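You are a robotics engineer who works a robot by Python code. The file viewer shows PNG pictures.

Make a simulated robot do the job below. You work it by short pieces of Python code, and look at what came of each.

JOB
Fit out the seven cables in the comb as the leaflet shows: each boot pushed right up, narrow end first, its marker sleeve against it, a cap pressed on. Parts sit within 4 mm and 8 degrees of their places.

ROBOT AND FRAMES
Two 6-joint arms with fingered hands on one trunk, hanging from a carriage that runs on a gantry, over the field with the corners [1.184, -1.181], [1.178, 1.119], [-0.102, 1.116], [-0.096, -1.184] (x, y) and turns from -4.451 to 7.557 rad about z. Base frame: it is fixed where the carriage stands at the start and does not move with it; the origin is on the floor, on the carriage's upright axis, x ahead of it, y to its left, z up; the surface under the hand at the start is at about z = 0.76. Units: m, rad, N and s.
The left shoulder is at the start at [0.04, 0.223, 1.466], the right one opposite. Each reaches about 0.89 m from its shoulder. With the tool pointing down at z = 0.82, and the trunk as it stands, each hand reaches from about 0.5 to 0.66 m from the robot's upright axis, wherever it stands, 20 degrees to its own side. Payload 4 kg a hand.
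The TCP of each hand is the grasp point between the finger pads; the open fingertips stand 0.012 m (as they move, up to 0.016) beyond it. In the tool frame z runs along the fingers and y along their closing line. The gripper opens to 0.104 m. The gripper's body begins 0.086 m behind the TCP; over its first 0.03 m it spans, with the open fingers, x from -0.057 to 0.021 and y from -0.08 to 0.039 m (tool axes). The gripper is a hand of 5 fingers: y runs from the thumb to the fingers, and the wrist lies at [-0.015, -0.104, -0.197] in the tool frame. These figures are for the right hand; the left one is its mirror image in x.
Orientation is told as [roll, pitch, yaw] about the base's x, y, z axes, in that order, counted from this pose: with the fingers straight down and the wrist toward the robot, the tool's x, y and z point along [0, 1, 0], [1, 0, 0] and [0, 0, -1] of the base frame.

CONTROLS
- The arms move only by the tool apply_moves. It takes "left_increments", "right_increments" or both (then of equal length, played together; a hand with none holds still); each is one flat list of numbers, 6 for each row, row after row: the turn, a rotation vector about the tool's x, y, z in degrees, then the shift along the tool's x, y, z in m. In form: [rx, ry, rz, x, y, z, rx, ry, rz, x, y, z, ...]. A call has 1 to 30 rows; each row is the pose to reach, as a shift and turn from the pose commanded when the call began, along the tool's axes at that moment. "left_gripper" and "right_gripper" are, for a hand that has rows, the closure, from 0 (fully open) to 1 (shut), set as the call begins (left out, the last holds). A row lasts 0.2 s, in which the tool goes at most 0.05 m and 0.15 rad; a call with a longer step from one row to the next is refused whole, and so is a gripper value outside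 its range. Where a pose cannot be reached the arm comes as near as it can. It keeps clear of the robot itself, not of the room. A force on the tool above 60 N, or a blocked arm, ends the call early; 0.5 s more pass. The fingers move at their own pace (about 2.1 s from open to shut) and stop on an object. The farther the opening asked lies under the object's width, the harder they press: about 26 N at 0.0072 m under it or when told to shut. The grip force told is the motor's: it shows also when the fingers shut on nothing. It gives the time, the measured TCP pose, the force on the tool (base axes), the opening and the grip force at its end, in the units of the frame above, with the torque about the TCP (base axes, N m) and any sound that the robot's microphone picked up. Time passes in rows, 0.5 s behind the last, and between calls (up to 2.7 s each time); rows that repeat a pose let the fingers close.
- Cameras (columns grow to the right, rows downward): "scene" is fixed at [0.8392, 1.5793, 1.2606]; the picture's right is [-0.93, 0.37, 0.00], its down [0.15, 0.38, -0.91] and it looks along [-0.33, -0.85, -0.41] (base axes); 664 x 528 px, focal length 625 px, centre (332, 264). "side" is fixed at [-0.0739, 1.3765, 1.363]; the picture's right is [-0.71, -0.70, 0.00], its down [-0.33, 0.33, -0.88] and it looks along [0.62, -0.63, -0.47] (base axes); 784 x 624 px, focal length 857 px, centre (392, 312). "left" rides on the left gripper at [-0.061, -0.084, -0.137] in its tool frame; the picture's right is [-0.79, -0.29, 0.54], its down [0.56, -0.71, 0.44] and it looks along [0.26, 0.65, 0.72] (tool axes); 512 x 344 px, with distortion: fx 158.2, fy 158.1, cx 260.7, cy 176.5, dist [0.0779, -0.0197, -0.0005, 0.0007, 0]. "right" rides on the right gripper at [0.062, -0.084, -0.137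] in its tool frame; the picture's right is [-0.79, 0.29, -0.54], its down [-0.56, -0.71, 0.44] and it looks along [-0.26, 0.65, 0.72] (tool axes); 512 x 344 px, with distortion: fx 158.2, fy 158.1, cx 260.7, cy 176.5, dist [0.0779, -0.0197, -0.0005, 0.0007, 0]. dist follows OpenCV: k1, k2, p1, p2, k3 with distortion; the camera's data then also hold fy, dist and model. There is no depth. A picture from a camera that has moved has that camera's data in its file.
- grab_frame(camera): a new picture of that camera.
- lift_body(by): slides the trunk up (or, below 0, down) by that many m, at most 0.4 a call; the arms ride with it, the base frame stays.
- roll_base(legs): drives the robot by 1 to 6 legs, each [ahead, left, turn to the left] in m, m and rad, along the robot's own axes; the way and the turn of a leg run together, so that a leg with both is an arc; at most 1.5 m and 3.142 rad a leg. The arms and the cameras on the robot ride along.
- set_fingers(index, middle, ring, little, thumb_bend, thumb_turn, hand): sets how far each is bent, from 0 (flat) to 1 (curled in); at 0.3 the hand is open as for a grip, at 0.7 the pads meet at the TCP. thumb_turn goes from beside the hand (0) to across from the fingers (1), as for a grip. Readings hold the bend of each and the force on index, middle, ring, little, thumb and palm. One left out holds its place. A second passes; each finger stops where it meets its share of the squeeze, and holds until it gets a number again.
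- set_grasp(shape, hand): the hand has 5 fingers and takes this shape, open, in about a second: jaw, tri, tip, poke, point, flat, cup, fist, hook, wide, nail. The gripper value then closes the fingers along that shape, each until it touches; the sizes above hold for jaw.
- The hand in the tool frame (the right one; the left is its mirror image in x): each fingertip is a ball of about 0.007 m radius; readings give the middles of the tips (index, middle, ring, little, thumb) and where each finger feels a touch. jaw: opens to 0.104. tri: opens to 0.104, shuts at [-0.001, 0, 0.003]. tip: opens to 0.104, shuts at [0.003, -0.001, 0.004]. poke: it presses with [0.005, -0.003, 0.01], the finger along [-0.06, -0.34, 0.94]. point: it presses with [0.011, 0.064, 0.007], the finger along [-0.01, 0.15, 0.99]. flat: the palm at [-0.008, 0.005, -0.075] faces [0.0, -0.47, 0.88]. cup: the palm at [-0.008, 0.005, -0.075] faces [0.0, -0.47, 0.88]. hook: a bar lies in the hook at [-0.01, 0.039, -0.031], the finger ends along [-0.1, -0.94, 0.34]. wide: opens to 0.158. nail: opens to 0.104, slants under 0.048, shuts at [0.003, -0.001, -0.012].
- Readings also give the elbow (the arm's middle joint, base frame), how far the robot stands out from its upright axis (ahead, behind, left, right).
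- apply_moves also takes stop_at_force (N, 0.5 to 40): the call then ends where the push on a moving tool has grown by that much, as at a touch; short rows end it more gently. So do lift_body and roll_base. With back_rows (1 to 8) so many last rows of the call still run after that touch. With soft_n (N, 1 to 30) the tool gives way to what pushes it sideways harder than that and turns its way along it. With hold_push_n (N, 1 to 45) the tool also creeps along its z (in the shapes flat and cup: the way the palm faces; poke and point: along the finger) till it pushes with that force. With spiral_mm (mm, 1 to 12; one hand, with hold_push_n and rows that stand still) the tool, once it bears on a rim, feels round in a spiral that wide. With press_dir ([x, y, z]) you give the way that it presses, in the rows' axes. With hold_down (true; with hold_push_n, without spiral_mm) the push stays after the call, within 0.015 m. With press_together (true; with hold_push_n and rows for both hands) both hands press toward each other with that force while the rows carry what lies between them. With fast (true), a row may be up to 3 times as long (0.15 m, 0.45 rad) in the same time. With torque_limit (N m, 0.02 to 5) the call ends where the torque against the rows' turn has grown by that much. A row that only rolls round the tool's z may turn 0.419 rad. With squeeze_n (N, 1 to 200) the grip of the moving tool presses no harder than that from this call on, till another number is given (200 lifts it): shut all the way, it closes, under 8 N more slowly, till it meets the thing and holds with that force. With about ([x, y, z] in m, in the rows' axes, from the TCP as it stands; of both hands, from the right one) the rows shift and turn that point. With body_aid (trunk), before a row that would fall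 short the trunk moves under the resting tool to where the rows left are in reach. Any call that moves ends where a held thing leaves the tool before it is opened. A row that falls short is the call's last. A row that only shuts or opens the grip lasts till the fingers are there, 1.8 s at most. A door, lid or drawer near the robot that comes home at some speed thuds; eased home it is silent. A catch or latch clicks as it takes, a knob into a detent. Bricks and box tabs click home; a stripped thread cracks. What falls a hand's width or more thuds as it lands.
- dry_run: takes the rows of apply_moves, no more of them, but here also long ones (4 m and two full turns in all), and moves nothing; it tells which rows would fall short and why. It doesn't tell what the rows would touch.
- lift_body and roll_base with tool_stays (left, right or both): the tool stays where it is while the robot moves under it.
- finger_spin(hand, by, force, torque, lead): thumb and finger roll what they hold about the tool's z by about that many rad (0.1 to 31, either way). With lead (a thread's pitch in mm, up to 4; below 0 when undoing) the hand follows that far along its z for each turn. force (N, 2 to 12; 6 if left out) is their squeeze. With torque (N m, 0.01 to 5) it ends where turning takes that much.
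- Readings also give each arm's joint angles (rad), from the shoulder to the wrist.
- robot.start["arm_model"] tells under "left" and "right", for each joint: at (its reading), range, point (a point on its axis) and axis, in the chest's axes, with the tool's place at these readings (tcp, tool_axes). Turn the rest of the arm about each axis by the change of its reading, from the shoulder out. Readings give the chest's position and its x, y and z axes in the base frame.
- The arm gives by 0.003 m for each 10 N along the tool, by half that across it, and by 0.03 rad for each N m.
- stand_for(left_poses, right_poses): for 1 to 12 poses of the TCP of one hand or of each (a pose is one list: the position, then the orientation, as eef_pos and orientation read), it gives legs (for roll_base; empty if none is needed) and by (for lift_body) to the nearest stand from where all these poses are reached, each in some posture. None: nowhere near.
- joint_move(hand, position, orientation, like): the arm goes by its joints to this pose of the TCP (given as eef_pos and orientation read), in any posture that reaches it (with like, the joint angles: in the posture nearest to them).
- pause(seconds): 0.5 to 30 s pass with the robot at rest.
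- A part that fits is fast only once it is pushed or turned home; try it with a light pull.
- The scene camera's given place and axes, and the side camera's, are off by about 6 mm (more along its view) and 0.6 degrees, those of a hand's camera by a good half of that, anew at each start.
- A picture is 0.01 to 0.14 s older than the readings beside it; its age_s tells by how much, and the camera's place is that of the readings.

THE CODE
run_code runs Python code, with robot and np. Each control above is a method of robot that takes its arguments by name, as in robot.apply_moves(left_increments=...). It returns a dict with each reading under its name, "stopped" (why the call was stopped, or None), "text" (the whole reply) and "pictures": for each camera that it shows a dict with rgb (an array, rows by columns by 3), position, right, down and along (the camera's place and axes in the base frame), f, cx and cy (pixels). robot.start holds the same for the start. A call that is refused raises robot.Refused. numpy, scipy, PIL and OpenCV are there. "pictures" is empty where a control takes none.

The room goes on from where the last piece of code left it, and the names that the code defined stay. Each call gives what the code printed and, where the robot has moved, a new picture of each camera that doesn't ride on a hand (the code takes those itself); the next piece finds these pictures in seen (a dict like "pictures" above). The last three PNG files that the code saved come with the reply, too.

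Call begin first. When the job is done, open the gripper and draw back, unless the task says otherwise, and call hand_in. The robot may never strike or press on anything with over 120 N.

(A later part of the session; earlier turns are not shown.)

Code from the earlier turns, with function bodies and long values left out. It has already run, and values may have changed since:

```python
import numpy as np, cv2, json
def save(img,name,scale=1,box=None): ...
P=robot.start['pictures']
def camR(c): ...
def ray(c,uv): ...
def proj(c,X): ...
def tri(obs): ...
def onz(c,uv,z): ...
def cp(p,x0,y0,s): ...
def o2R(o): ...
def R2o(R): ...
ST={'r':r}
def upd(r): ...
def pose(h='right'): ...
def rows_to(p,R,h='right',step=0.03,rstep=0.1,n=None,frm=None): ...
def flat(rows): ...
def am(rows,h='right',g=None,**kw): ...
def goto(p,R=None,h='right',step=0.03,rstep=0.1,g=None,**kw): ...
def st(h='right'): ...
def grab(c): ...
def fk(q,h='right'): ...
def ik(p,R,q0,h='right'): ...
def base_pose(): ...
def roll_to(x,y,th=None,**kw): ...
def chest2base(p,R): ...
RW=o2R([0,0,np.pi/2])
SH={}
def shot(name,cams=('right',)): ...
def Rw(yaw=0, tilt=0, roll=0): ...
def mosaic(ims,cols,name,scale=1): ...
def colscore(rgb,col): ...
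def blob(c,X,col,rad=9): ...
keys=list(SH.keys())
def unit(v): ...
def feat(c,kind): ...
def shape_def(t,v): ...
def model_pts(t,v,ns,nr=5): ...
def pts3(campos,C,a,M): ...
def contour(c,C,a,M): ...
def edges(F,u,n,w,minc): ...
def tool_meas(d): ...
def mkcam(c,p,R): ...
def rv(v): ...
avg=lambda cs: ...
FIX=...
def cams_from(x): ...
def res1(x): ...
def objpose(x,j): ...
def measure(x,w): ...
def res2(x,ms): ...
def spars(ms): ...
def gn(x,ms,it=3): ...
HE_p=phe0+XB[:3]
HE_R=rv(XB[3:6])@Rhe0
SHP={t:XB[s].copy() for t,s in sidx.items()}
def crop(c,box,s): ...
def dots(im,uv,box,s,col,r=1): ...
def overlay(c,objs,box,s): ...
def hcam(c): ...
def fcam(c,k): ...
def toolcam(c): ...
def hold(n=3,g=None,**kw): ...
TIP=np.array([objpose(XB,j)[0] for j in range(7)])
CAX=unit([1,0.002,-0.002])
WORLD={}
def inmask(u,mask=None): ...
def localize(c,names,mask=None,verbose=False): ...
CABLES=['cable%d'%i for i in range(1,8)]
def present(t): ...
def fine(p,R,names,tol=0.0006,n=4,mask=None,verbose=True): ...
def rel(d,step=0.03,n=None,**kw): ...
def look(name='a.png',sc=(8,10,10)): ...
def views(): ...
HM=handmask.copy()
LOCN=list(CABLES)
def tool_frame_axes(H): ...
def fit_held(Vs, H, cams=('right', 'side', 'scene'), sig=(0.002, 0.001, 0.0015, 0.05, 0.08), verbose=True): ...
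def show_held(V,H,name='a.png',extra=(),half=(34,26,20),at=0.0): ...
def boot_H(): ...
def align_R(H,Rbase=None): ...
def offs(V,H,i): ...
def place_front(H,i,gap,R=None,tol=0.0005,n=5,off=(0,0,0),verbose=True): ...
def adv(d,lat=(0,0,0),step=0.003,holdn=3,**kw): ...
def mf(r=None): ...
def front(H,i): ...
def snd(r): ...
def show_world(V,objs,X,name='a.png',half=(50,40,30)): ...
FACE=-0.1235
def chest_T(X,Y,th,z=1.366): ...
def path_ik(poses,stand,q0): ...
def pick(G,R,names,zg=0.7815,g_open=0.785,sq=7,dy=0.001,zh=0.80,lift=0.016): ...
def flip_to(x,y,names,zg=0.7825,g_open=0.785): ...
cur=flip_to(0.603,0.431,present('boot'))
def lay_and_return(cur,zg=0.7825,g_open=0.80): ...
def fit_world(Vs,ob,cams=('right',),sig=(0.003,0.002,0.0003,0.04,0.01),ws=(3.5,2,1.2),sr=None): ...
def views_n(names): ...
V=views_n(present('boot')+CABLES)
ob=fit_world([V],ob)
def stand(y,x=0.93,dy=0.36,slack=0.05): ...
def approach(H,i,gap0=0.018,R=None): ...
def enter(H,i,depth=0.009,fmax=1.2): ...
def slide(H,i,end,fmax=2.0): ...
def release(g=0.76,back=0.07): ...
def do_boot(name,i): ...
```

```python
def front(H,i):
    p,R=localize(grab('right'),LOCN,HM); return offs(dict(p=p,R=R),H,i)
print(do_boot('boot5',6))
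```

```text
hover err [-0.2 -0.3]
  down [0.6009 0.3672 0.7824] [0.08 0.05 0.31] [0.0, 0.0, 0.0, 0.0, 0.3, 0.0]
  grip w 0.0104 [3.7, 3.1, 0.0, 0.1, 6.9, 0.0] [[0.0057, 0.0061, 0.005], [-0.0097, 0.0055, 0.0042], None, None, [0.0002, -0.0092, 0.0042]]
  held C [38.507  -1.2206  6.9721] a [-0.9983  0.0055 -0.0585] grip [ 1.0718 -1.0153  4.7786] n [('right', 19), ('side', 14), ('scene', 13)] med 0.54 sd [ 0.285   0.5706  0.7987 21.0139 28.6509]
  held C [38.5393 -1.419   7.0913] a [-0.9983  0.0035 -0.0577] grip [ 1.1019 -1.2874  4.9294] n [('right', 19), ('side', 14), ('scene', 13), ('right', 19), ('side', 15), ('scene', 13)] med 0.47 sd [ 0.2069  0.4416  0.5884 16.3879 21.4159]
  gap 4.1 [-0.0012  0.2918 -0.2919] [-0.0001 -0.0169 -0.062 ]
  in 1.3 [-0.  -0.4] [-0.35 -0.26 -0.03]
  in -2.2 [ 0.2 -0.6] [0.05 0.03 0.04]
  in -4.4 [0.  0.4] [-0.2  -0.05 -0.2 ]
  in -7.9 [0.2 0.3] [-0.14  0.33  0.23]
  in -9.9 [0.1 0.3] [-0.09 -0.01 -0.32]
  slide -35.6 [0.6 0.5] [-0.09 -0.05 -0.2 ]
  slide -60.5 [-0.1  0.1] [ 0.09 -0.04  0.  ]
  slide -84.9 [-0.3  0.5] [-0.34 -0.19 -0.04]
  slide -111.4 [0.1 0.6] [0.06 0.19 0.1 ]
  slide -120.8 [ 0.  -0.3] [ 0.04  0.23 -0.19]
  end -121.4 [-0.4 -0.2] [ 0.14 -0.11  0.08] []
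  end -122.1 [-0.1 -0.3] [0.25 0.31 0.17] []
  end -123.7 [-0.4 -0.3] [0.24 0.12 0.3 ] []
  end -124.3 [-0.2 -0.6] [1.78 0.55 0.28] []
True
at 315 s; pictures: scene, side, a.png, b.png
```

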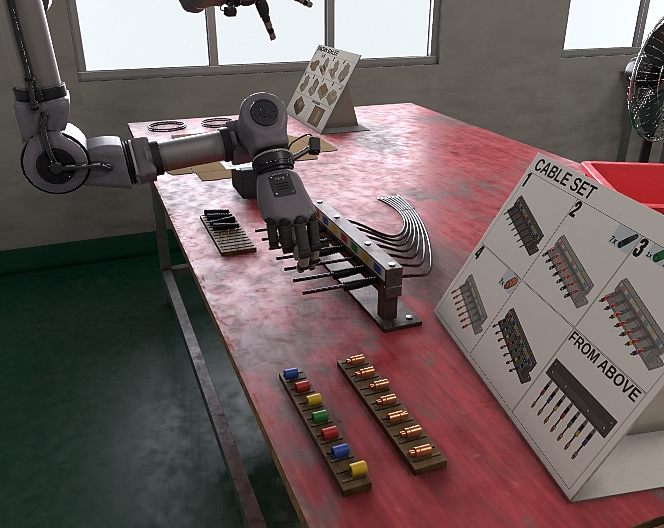

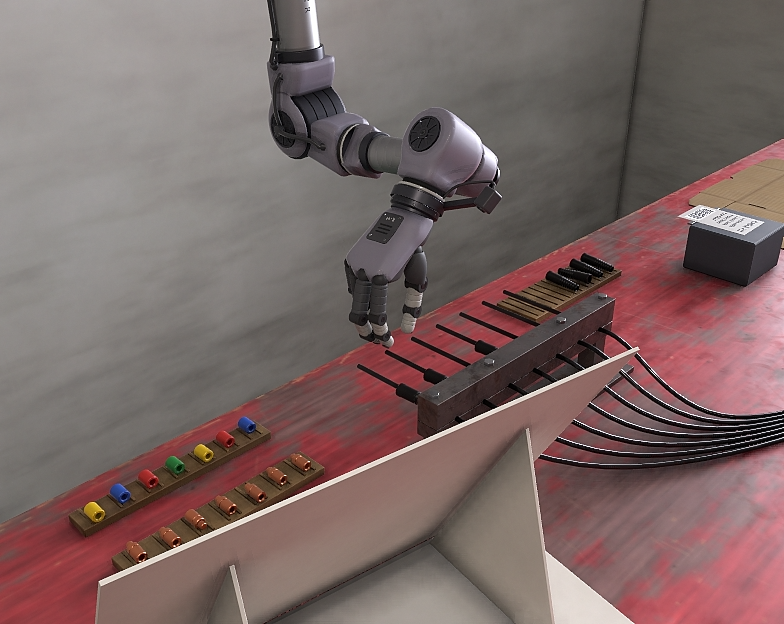

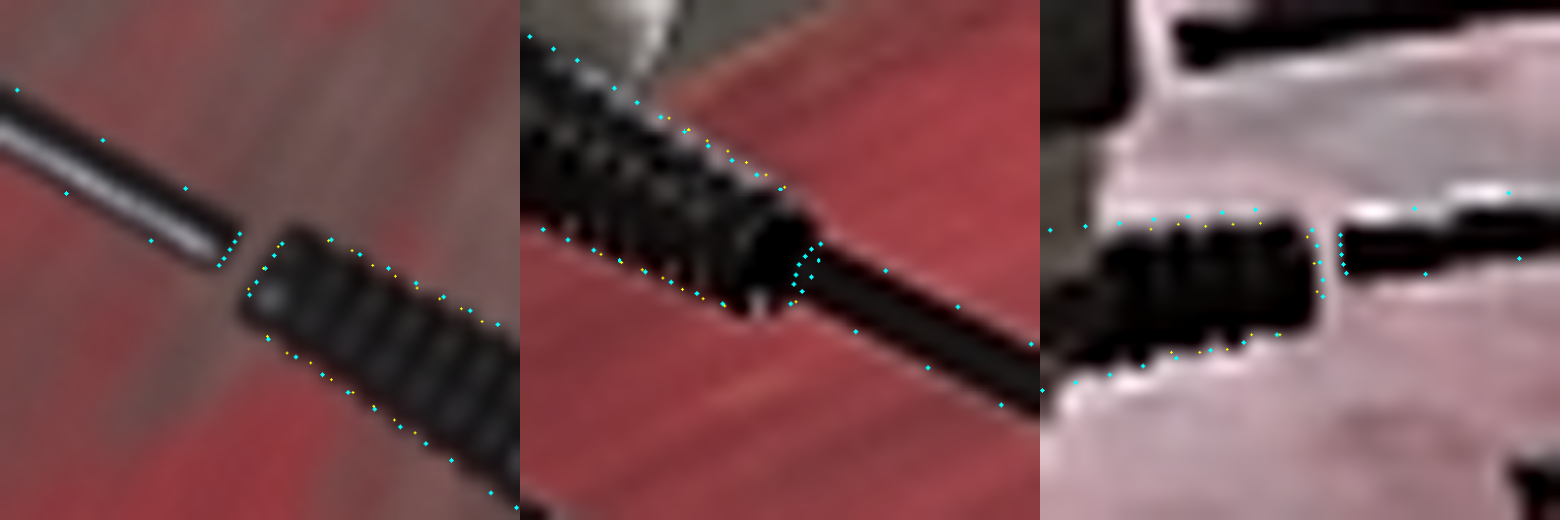

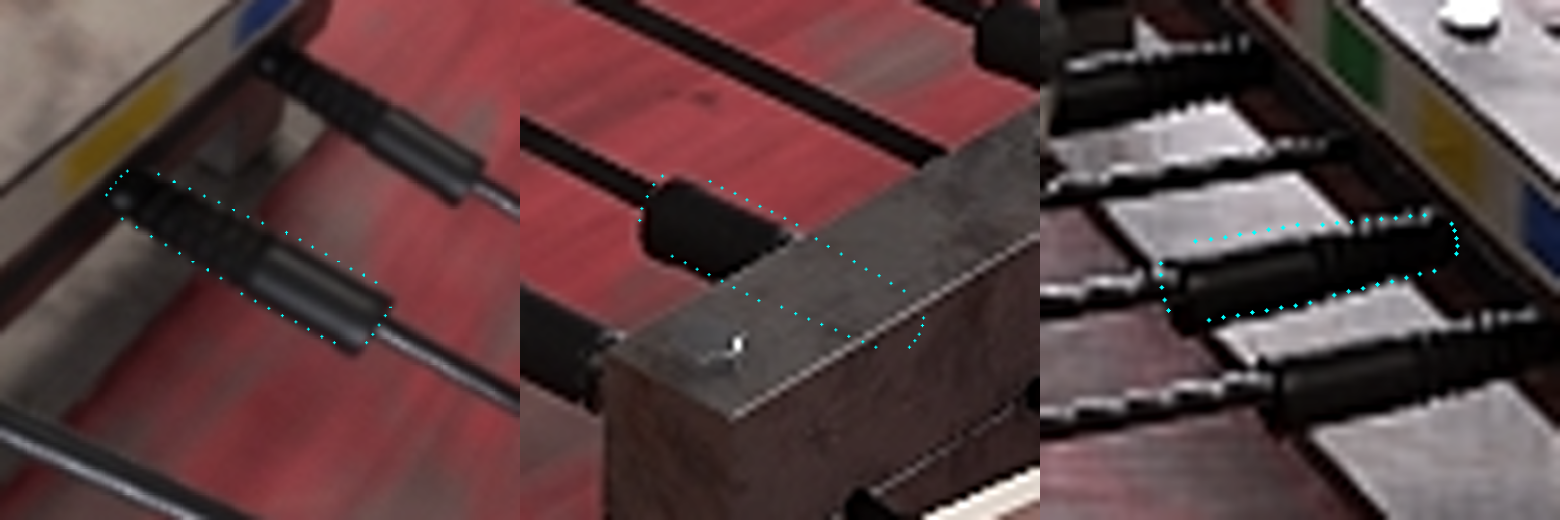

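```python
print(do_boot('boot4',5))
```

```text
hover err [-0.2 -0.1]
  STOPPED: stopped in row 6 (right hand): the force on the tool changed by as much as was asked; the commanded pose now lies on the row's line, as far along as the tool got
  down [0.6001 0.334  0.7824] [0.   0.33 0.57] [0.0, 0.0, 0.1, 0.0, 0.5, 0.1]
  grip w 0.0096 [4.1, 3.6, 0.0, 0.0, 7.8, 0.1] [[0.0075, 0.0064, 0.0043], [-0.01, 0.0071, 0.0037], None, None, [-0.0013, -0.0098, 0.0033]]
  held C [37.0849 -0.1873  5.7504] a [-0.9994 -0.0177 -0.0291] grip [-0.3933 -0.85    4.6595] n [('right', 19), ('side', 13), ('scene', 13)] med 0.59 sd [ 0.2992  0.5738  0.8035 21.3375 28.7889]
  held C [37.2208 -0.2018  5.7181] a [-0.9993 -0.0206 -0.0302] grip [-0.2542 -0.9745  4.5856] n [('right', 19), ('side', 13), ('scene', 13), ('right', 19), ('side', 16), ('scene', 13)] med 0.53 sd [ 0.2069  0.4538  0.5963 16.9463 21.6138]
  gap 5.1 [ 0.001  -0.5535 -0.0648] [-0.0001  0.0608  0.1903]
  held C [37.1864 -0.1635  5.776 ] a [-0.9993 -0.0216 -0.0298] grip [-0.2881 -0.9737  4.6575] n [('right', 19), ('side', 13), ('scene', 13), ('right', 19), ('side', 16), ('scene', 13)] med 0.5 sd [ 0.2038  0.4517  0.5965 16.7655 21.5581]
  gap 4.2 [ 0.0007 -0.124   0.2362] [0.0001 0.0121 0.141 ]
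  in 0.9 [ 0.5 -0. ] [-0.16  0.34 -0.08]
  in -1.8 [-0.5  0.1] [-0.46 -0.06 -0.11]
  in -5.2 [-0.2 -0. ] [-0.03 -0.1  -0.18]
  in -7.4 [0.3 0.2] [-0.29 -0.07  0.3 ]
  in -10.1 [0.2 1.1] [ 0.08 -0.1  -0.13]
  slide -35.4 [ 0.4 -0.2] [ 0.1  -0.12 -0.3 ]
  slide -60.6 [ 0.1 -0.6] [ 0.07  0.   -0.26]
  slide -85.0 [0.3 0.8] [-0.17  0.04  0.05]
  slide -110.6 [ 0.4 -0.2] [-0.42  0.08 -0.39]
  slide -120.3 [-0.4  0.2] [-0.22  0.05 -0.08]
  end -121.7 [0.  0.6] [ 0.03 -0.28 -0.05] []
  end -123.8 [-0.5  0.1] [-0.26  0.06  0.12] []
  end -123.3 [-0.8  0.4] [ 0.84  0.57 -0.57] []
  end -123.4 [-0.8  0.5] [ 2.69  0.61 -0.54] []
True
at 363 s; pictures: scene, side, a.png, b.png
```

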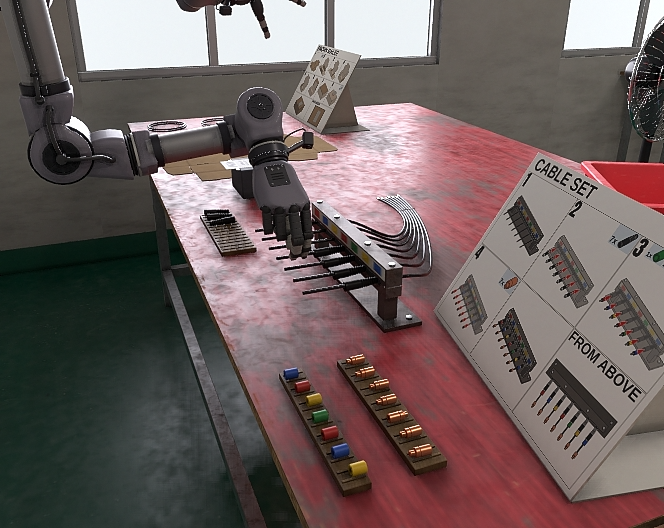

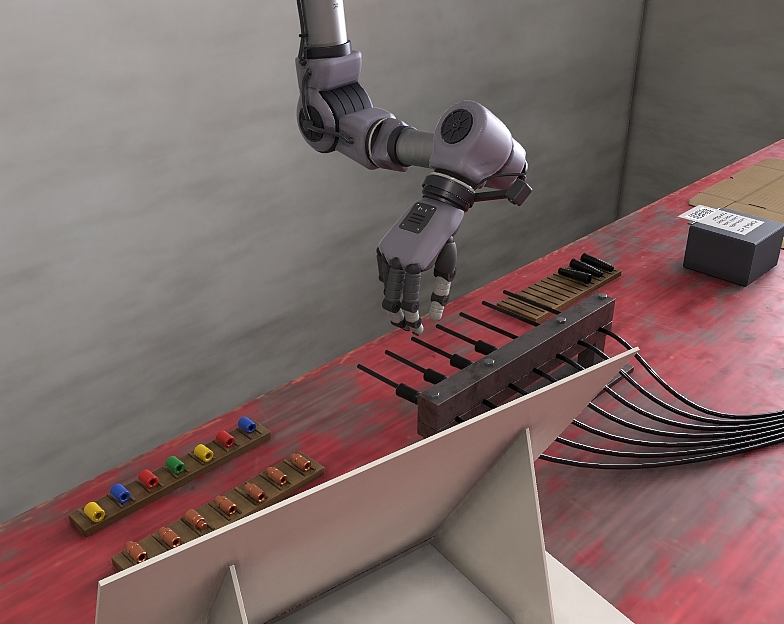

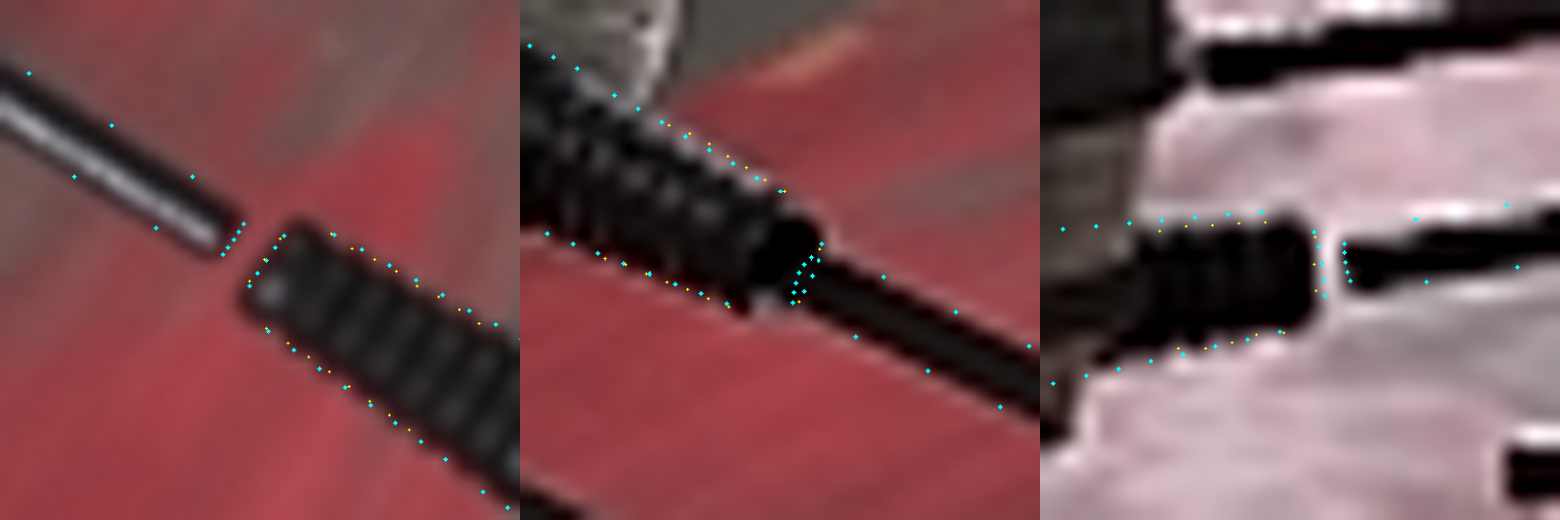

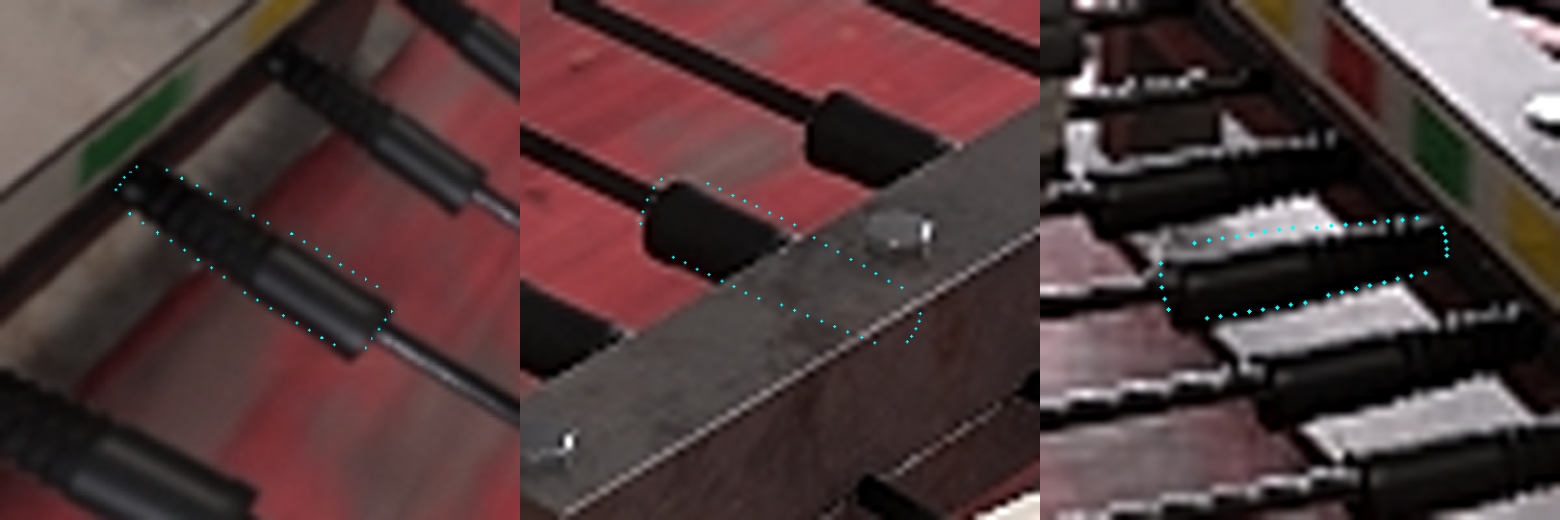

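```python
b=WORLD['boot3']; G=b['C']+0.041*b['a']
p,_=pose(); goto([p[0],p[1],0.88],RW); roll_to(0.92,-0.02); goto([G[0],G[1],0.88],RW)
ok=pick(G,RW,present('boot')+CABLES); print(ok)
if ok:
    b['gone']=True
    p,_=pose(); goto([p[0],p[1],0.89],RW,step=0.02)
    for yw in (90,180): goto([0.603,0.3985,0.89],Rw(yw),rstep=0.09)
    goto([0.603,0.3985,0.80],Rw(180),step=0.015); hold(2)
    cur=tool_meas({'right':grab('right'),'p':pose()[0],'R':pose()[1]}); print(cur[0])
    d=np.array([0.603,0.3985,0.80])-cur[0]
    if np.abs(d[:2]).max()>0.001: rel([0.7*d[0],0.7*d[1],0])
    lay_and_return(cur)
    goto([0.65,0.399,0.83],RW); hold(3)
    V=views_n(present('boot')+CABLES)
    ob=dict(WORLD['boot7']); ob.pop('gone'); ob['C']=np.array([0.5615,0.398,0.7757]); ob=fit_world([V],ob); WORLD['boot6']=ob
    show_world(V,[('boot',ob['C'],ob['a'],ob['v'])],ob['C']+0.027*ob['a'])
```

```text
hover err [ 0.3 -0.2]
  STOPPED: stopped in row 7 (right hand): the force on the tool changed by as much as was asked; the commanded pose now lies on the row's line, as far along as the tool got
  down [0.5775 0.3004 0.7828] [-0.12  0.07 -0.08] [0.0, 0.1, 0.1, 0.0, 0.4, 0.0]
  grip w 0.012 [3.9, 3.0, 0.0, 0.1, 6.8, 0.0] [[0.007, 0.0084, 0.0041], [-0.0104, 0.0072, 0.0046], None, None, [0.0003, -0.008, 0.0032]]
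True
  STOPPED: stopped in row 5 (right hand): the held thing left the tool; the commanded pose is now the measured one
[0.6032 0.3983 0.8015]
  STOPPED: stopped in row 7 (right hand): the force on the tool changed by as much as was asked; the commanded pose now lies on the row's line, as far along as the tool got
[0.6037 0.3999 0.7843] [-0.02  0.28  0.22]
  fit [0.5614 0.3963 0.7757] [0.9979 0.0197 0.0624] n 3 med 0.1
at 403 s; pictures: scene, side, a.png
```

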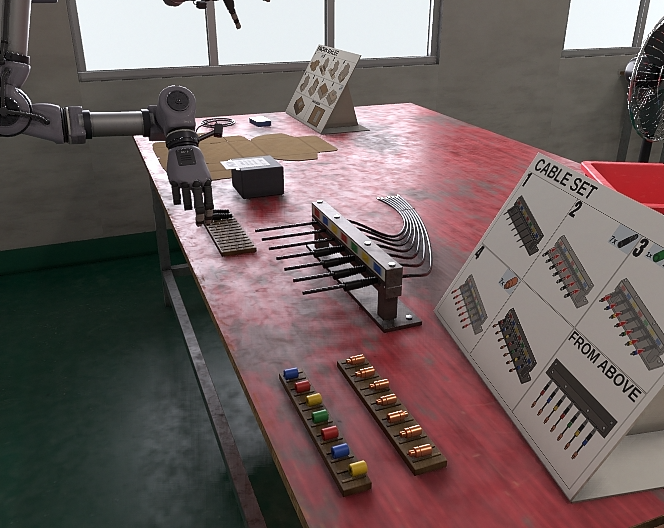

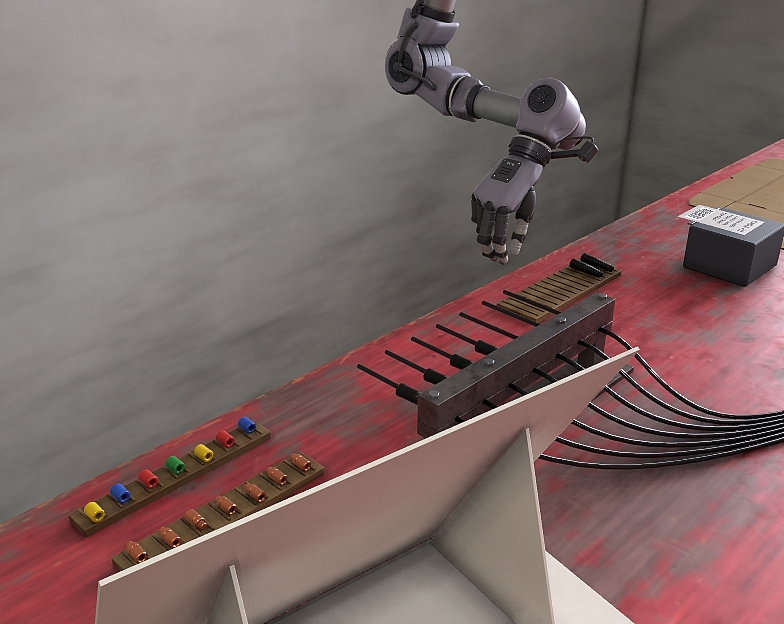

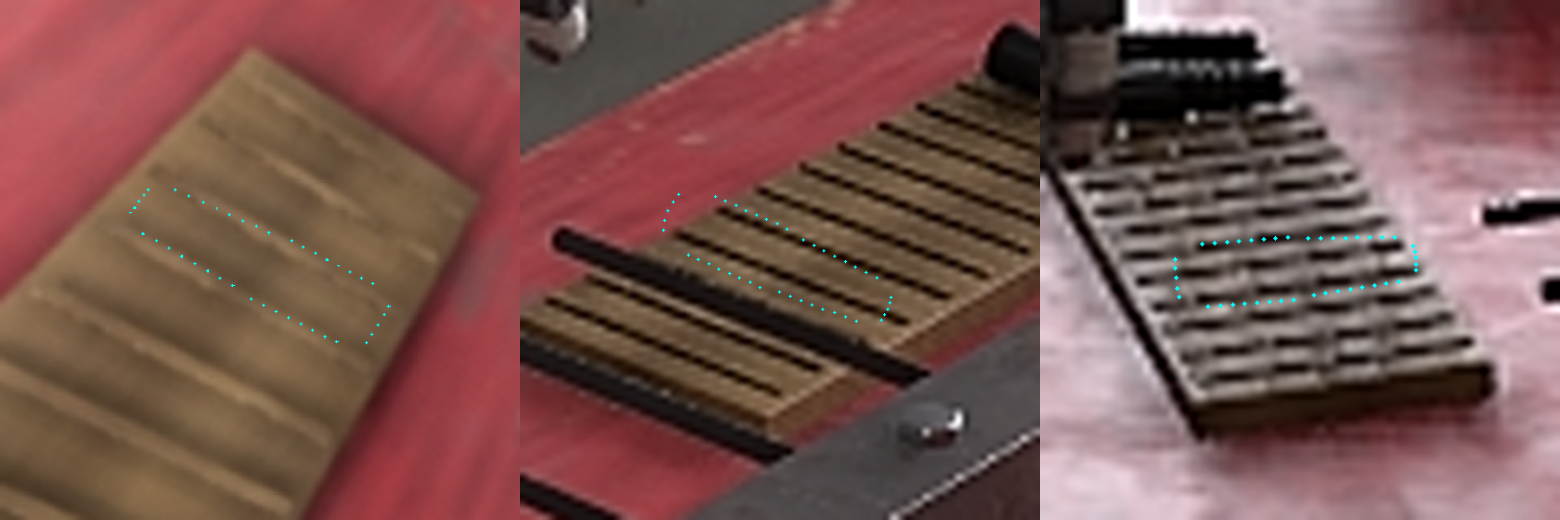

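```python
WORLD['boot6']['gone']=True
sc=grab('scene'); sd_=grab('side'); rc=grab('right')
def diffim(a,b):
    a=a.astype(float); b=b.astype(float); b*=np.median(a)/np.median(b)
    return np.clip(np.abs(cv2.GaussianBlur(a,(0,0),1)-cv2.GaussianBlur(b,(0,0),1))*4,0,255).astype(np.uint8)
mosaic([diffim(sc['rgb'],FIX['scene']['rgb']),diffim(sd_['rgb'],FIX['side']['rgb'])],2,'a.png')
save(rc,'b.png',2.5)
save(sc,'c.png',4,(100,110,440,350))
```

```text
at 403 s; pictures: a.png, b.png, c.png
```

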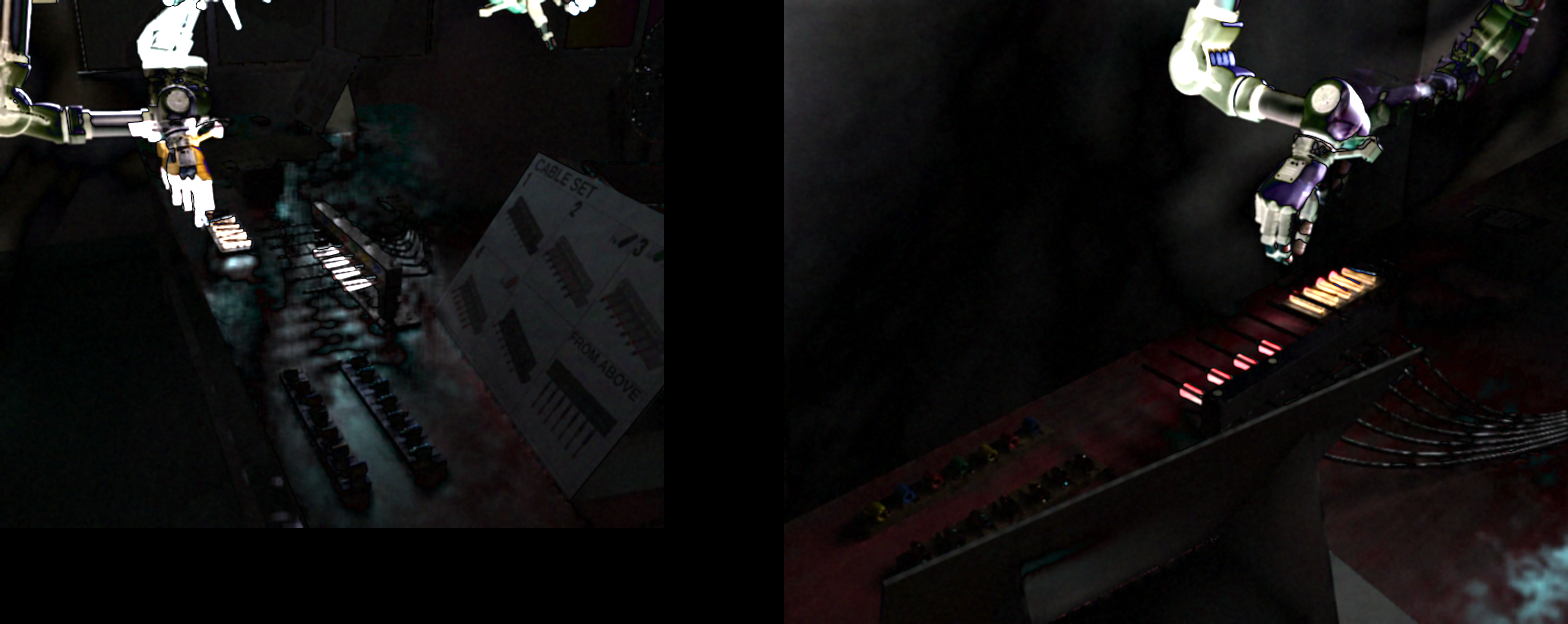

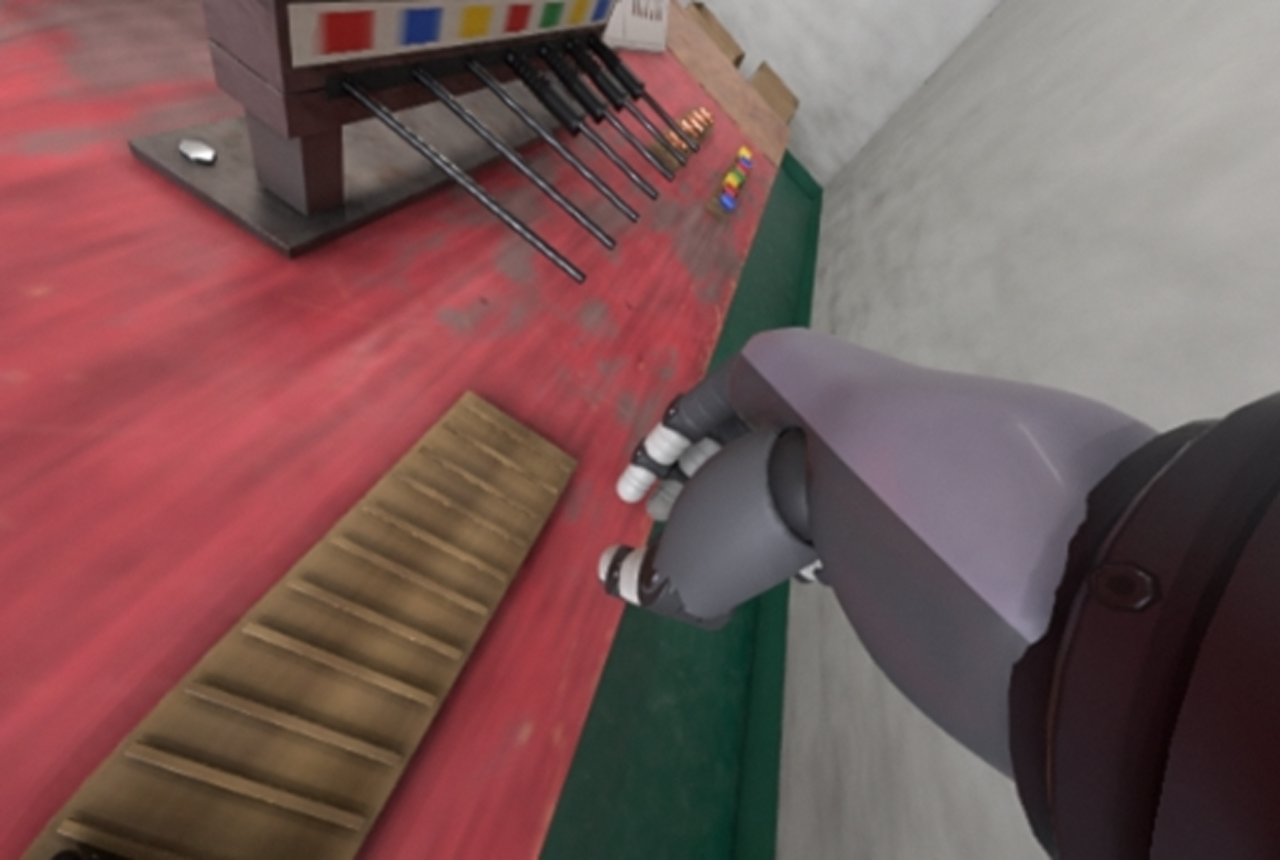

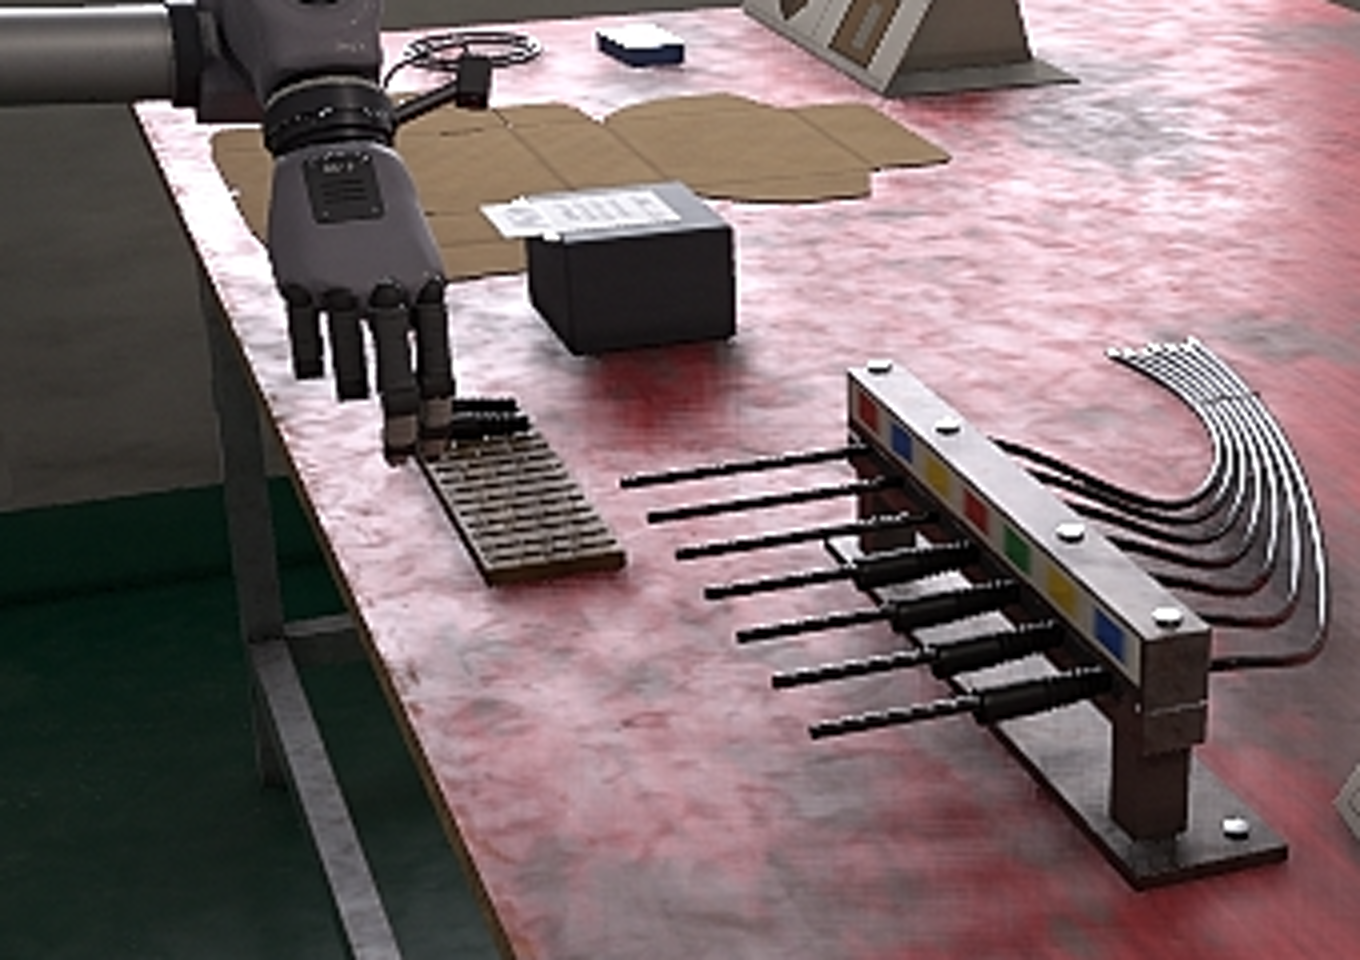

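```python
scs=[grab('scene') for _ in range(3)]
now=np.mean([c['rgb'] for c in scs],0); old=np.mean([P['scene']['rgb']]+[SH[k]['scene']['rgb'] for k in keys],0)
f=lambda a:np.clip(a*4.5,0,255).astype(np.uint8)
box=(slice(200,528),slice(0,300))
mosaic([f(old[box]),f(now[box]),np.clip(128+(now[box]-old[box])*10,0,255).astype(np.uint8)],3,'a.png',1.9)
```

```text
at 403 s; pictures: a.png
```

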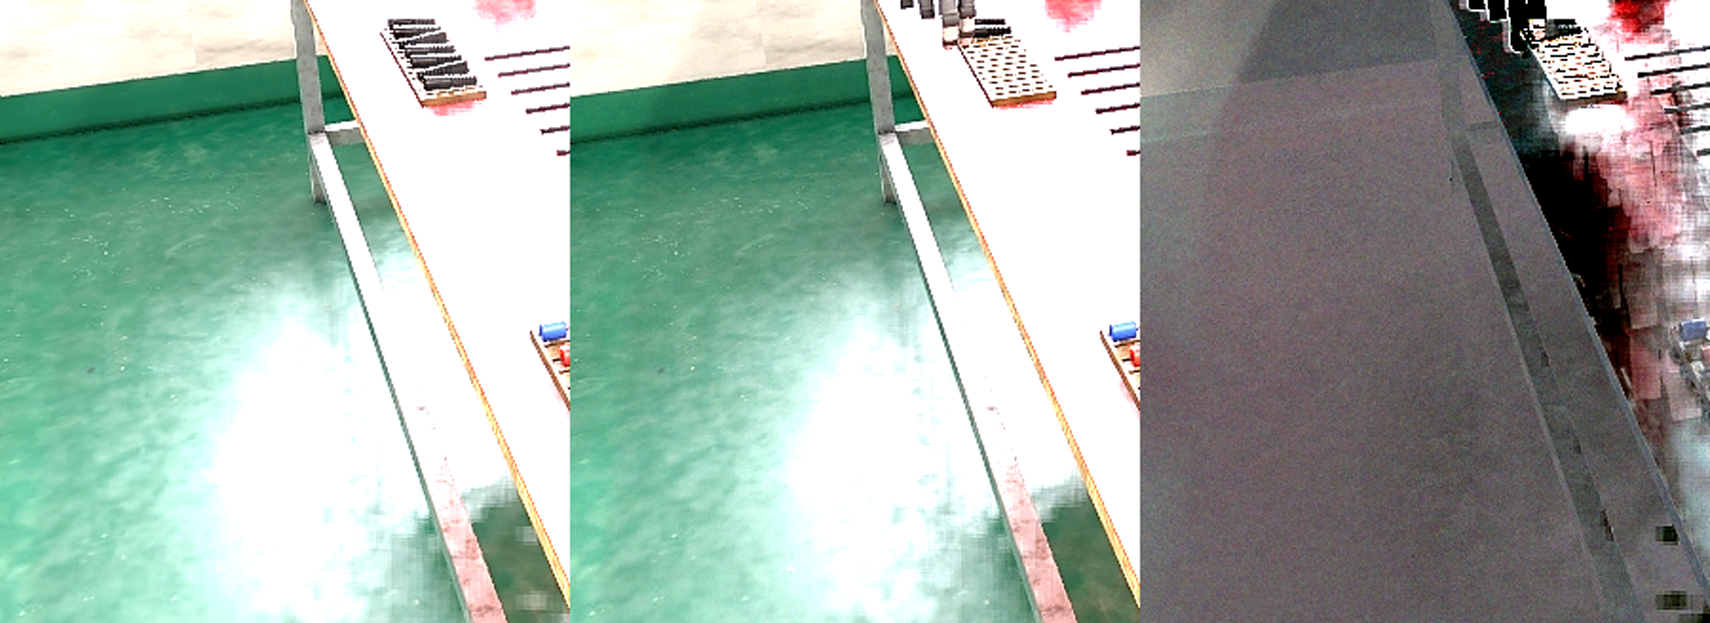

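```python
mosaic([crop(sd_,(455,150,555,290),6),crop(sc,(150,130,250,270),6),crop(rc,(230,140,350,280),6)],3,'a.png',0.8)
print(ST['r']['text'][ST['r']['text'].find('right_eef'):])
save(grab('left'),'b.png',2)
```

```text
right_eef_pos: [0.6495, 0.3994, 0.8296]
right_orientation: [0.004, 0.003, 1.576]
right_ft_force: [-1.0, -0.7, 0.4]
right_mean force: [0.5, -0.19, 0.14]
right_moment: [0.03, 0.0, -0.01]
right_gripper_width: 0.02
right_grip_force: 0.0
right_shape: tri
right_bend: [0.62, 0.62, 0.95, 0.96, 0.62, 1.0]
right_finger forces: [0.0, 0.0, 0.0, 0.1, 0.0, 0.1]
right_fingertips: [[0.0078, 0.0176, 0.0039], [-0.0099, 0.0169, 0.0046], [-0.0256, -0.0068, -0.0558], [-0.042, -0.0102, -0.062], [0.0002, -0.0182, 0.0033]]
right_joint angles: [-0.37, 0.15, 0.0, 1.887, -0.503, -1.545, 1.637]
right_elbow: [0.9731, 0.2547, 1.0344]
right joints allow a turn about the tool's z of: [0.698, -3.84]
trunk travel left (down, up): [-0.539, 0.261]
robot x, y, heading: [0.9181, -0.0215, 3.138]
stands out: [0.65, 0.112, 0.554, 0.474]
chest position: [0.9208, -0.0194, 1.3667]
chest axes: [[-1.0, 0.0039, 0.0], [-0.0039, -1.0, 0.0], [0.0, 0.0, 1.0]]
at 403 s; pictures: a.png, b.png
```

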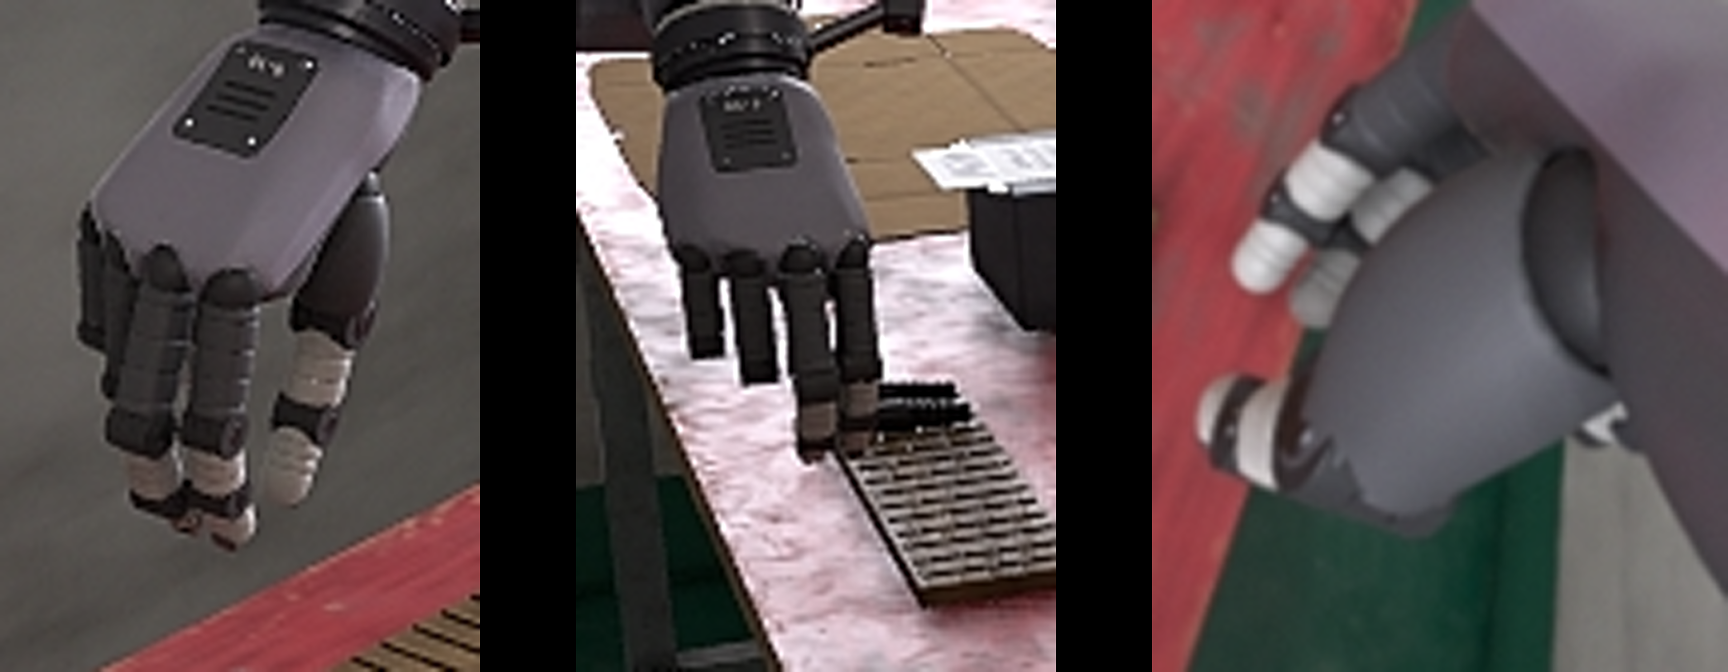

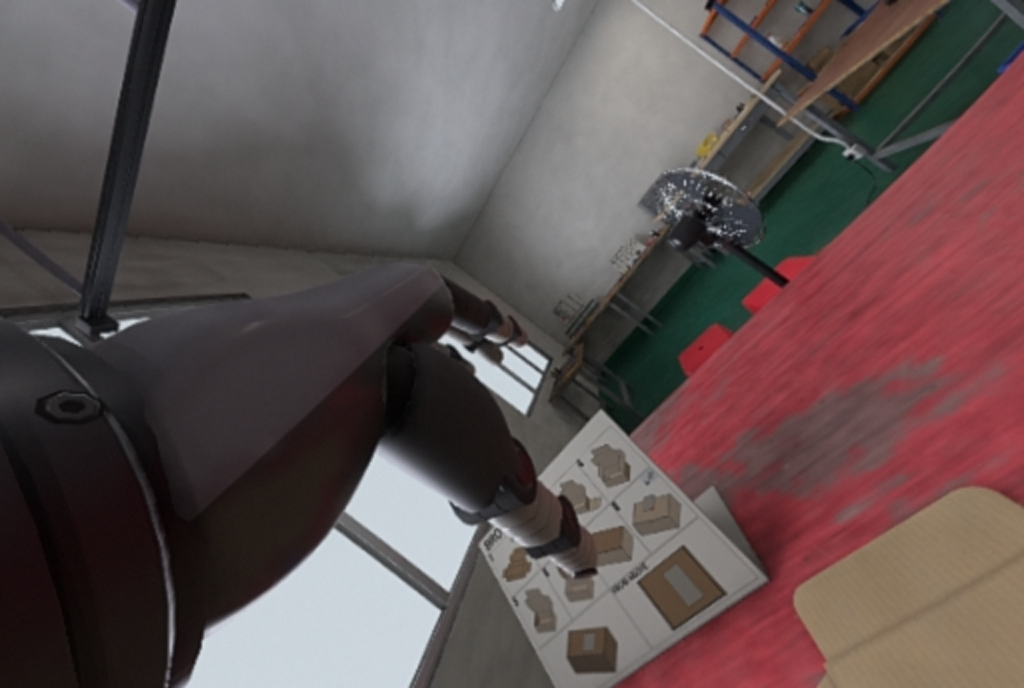

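```python
goto([0.62,0.38,0.98],RW); hold(2); a1=grab('right')
goto([0.58,0.33,0.98],Rw(90)); hold(2); a2=grab('right')
roll_to(1.15,-0.02)
goto([0.85,0.36,0.98],RW); hold(2); a3=grab('right')
goto([0.82,0.33,0.98],Rw(90)); hold(2); a4=grab('right'); st()
gam=lambda c:(255*(c['rgb']/255.)**0.7).astype(np.uint8)
mosaic([gam(c) for c in (a1,a2,a3,a4)],2,'a.png',1.8)
```

```text
t 419.8 pos [0.82, 0.3286, 0.9806] ori [0.002, 0.007, -3.139] F [0.5, -0.2, 0.4] [0.25, -0.33, 0.13] w 0.02 gf 0.2 ff [0.0, 0.1, 0.1, 0.0, 0.1, 0.0]
at 420 s; pictures: scene, side, a.png
```

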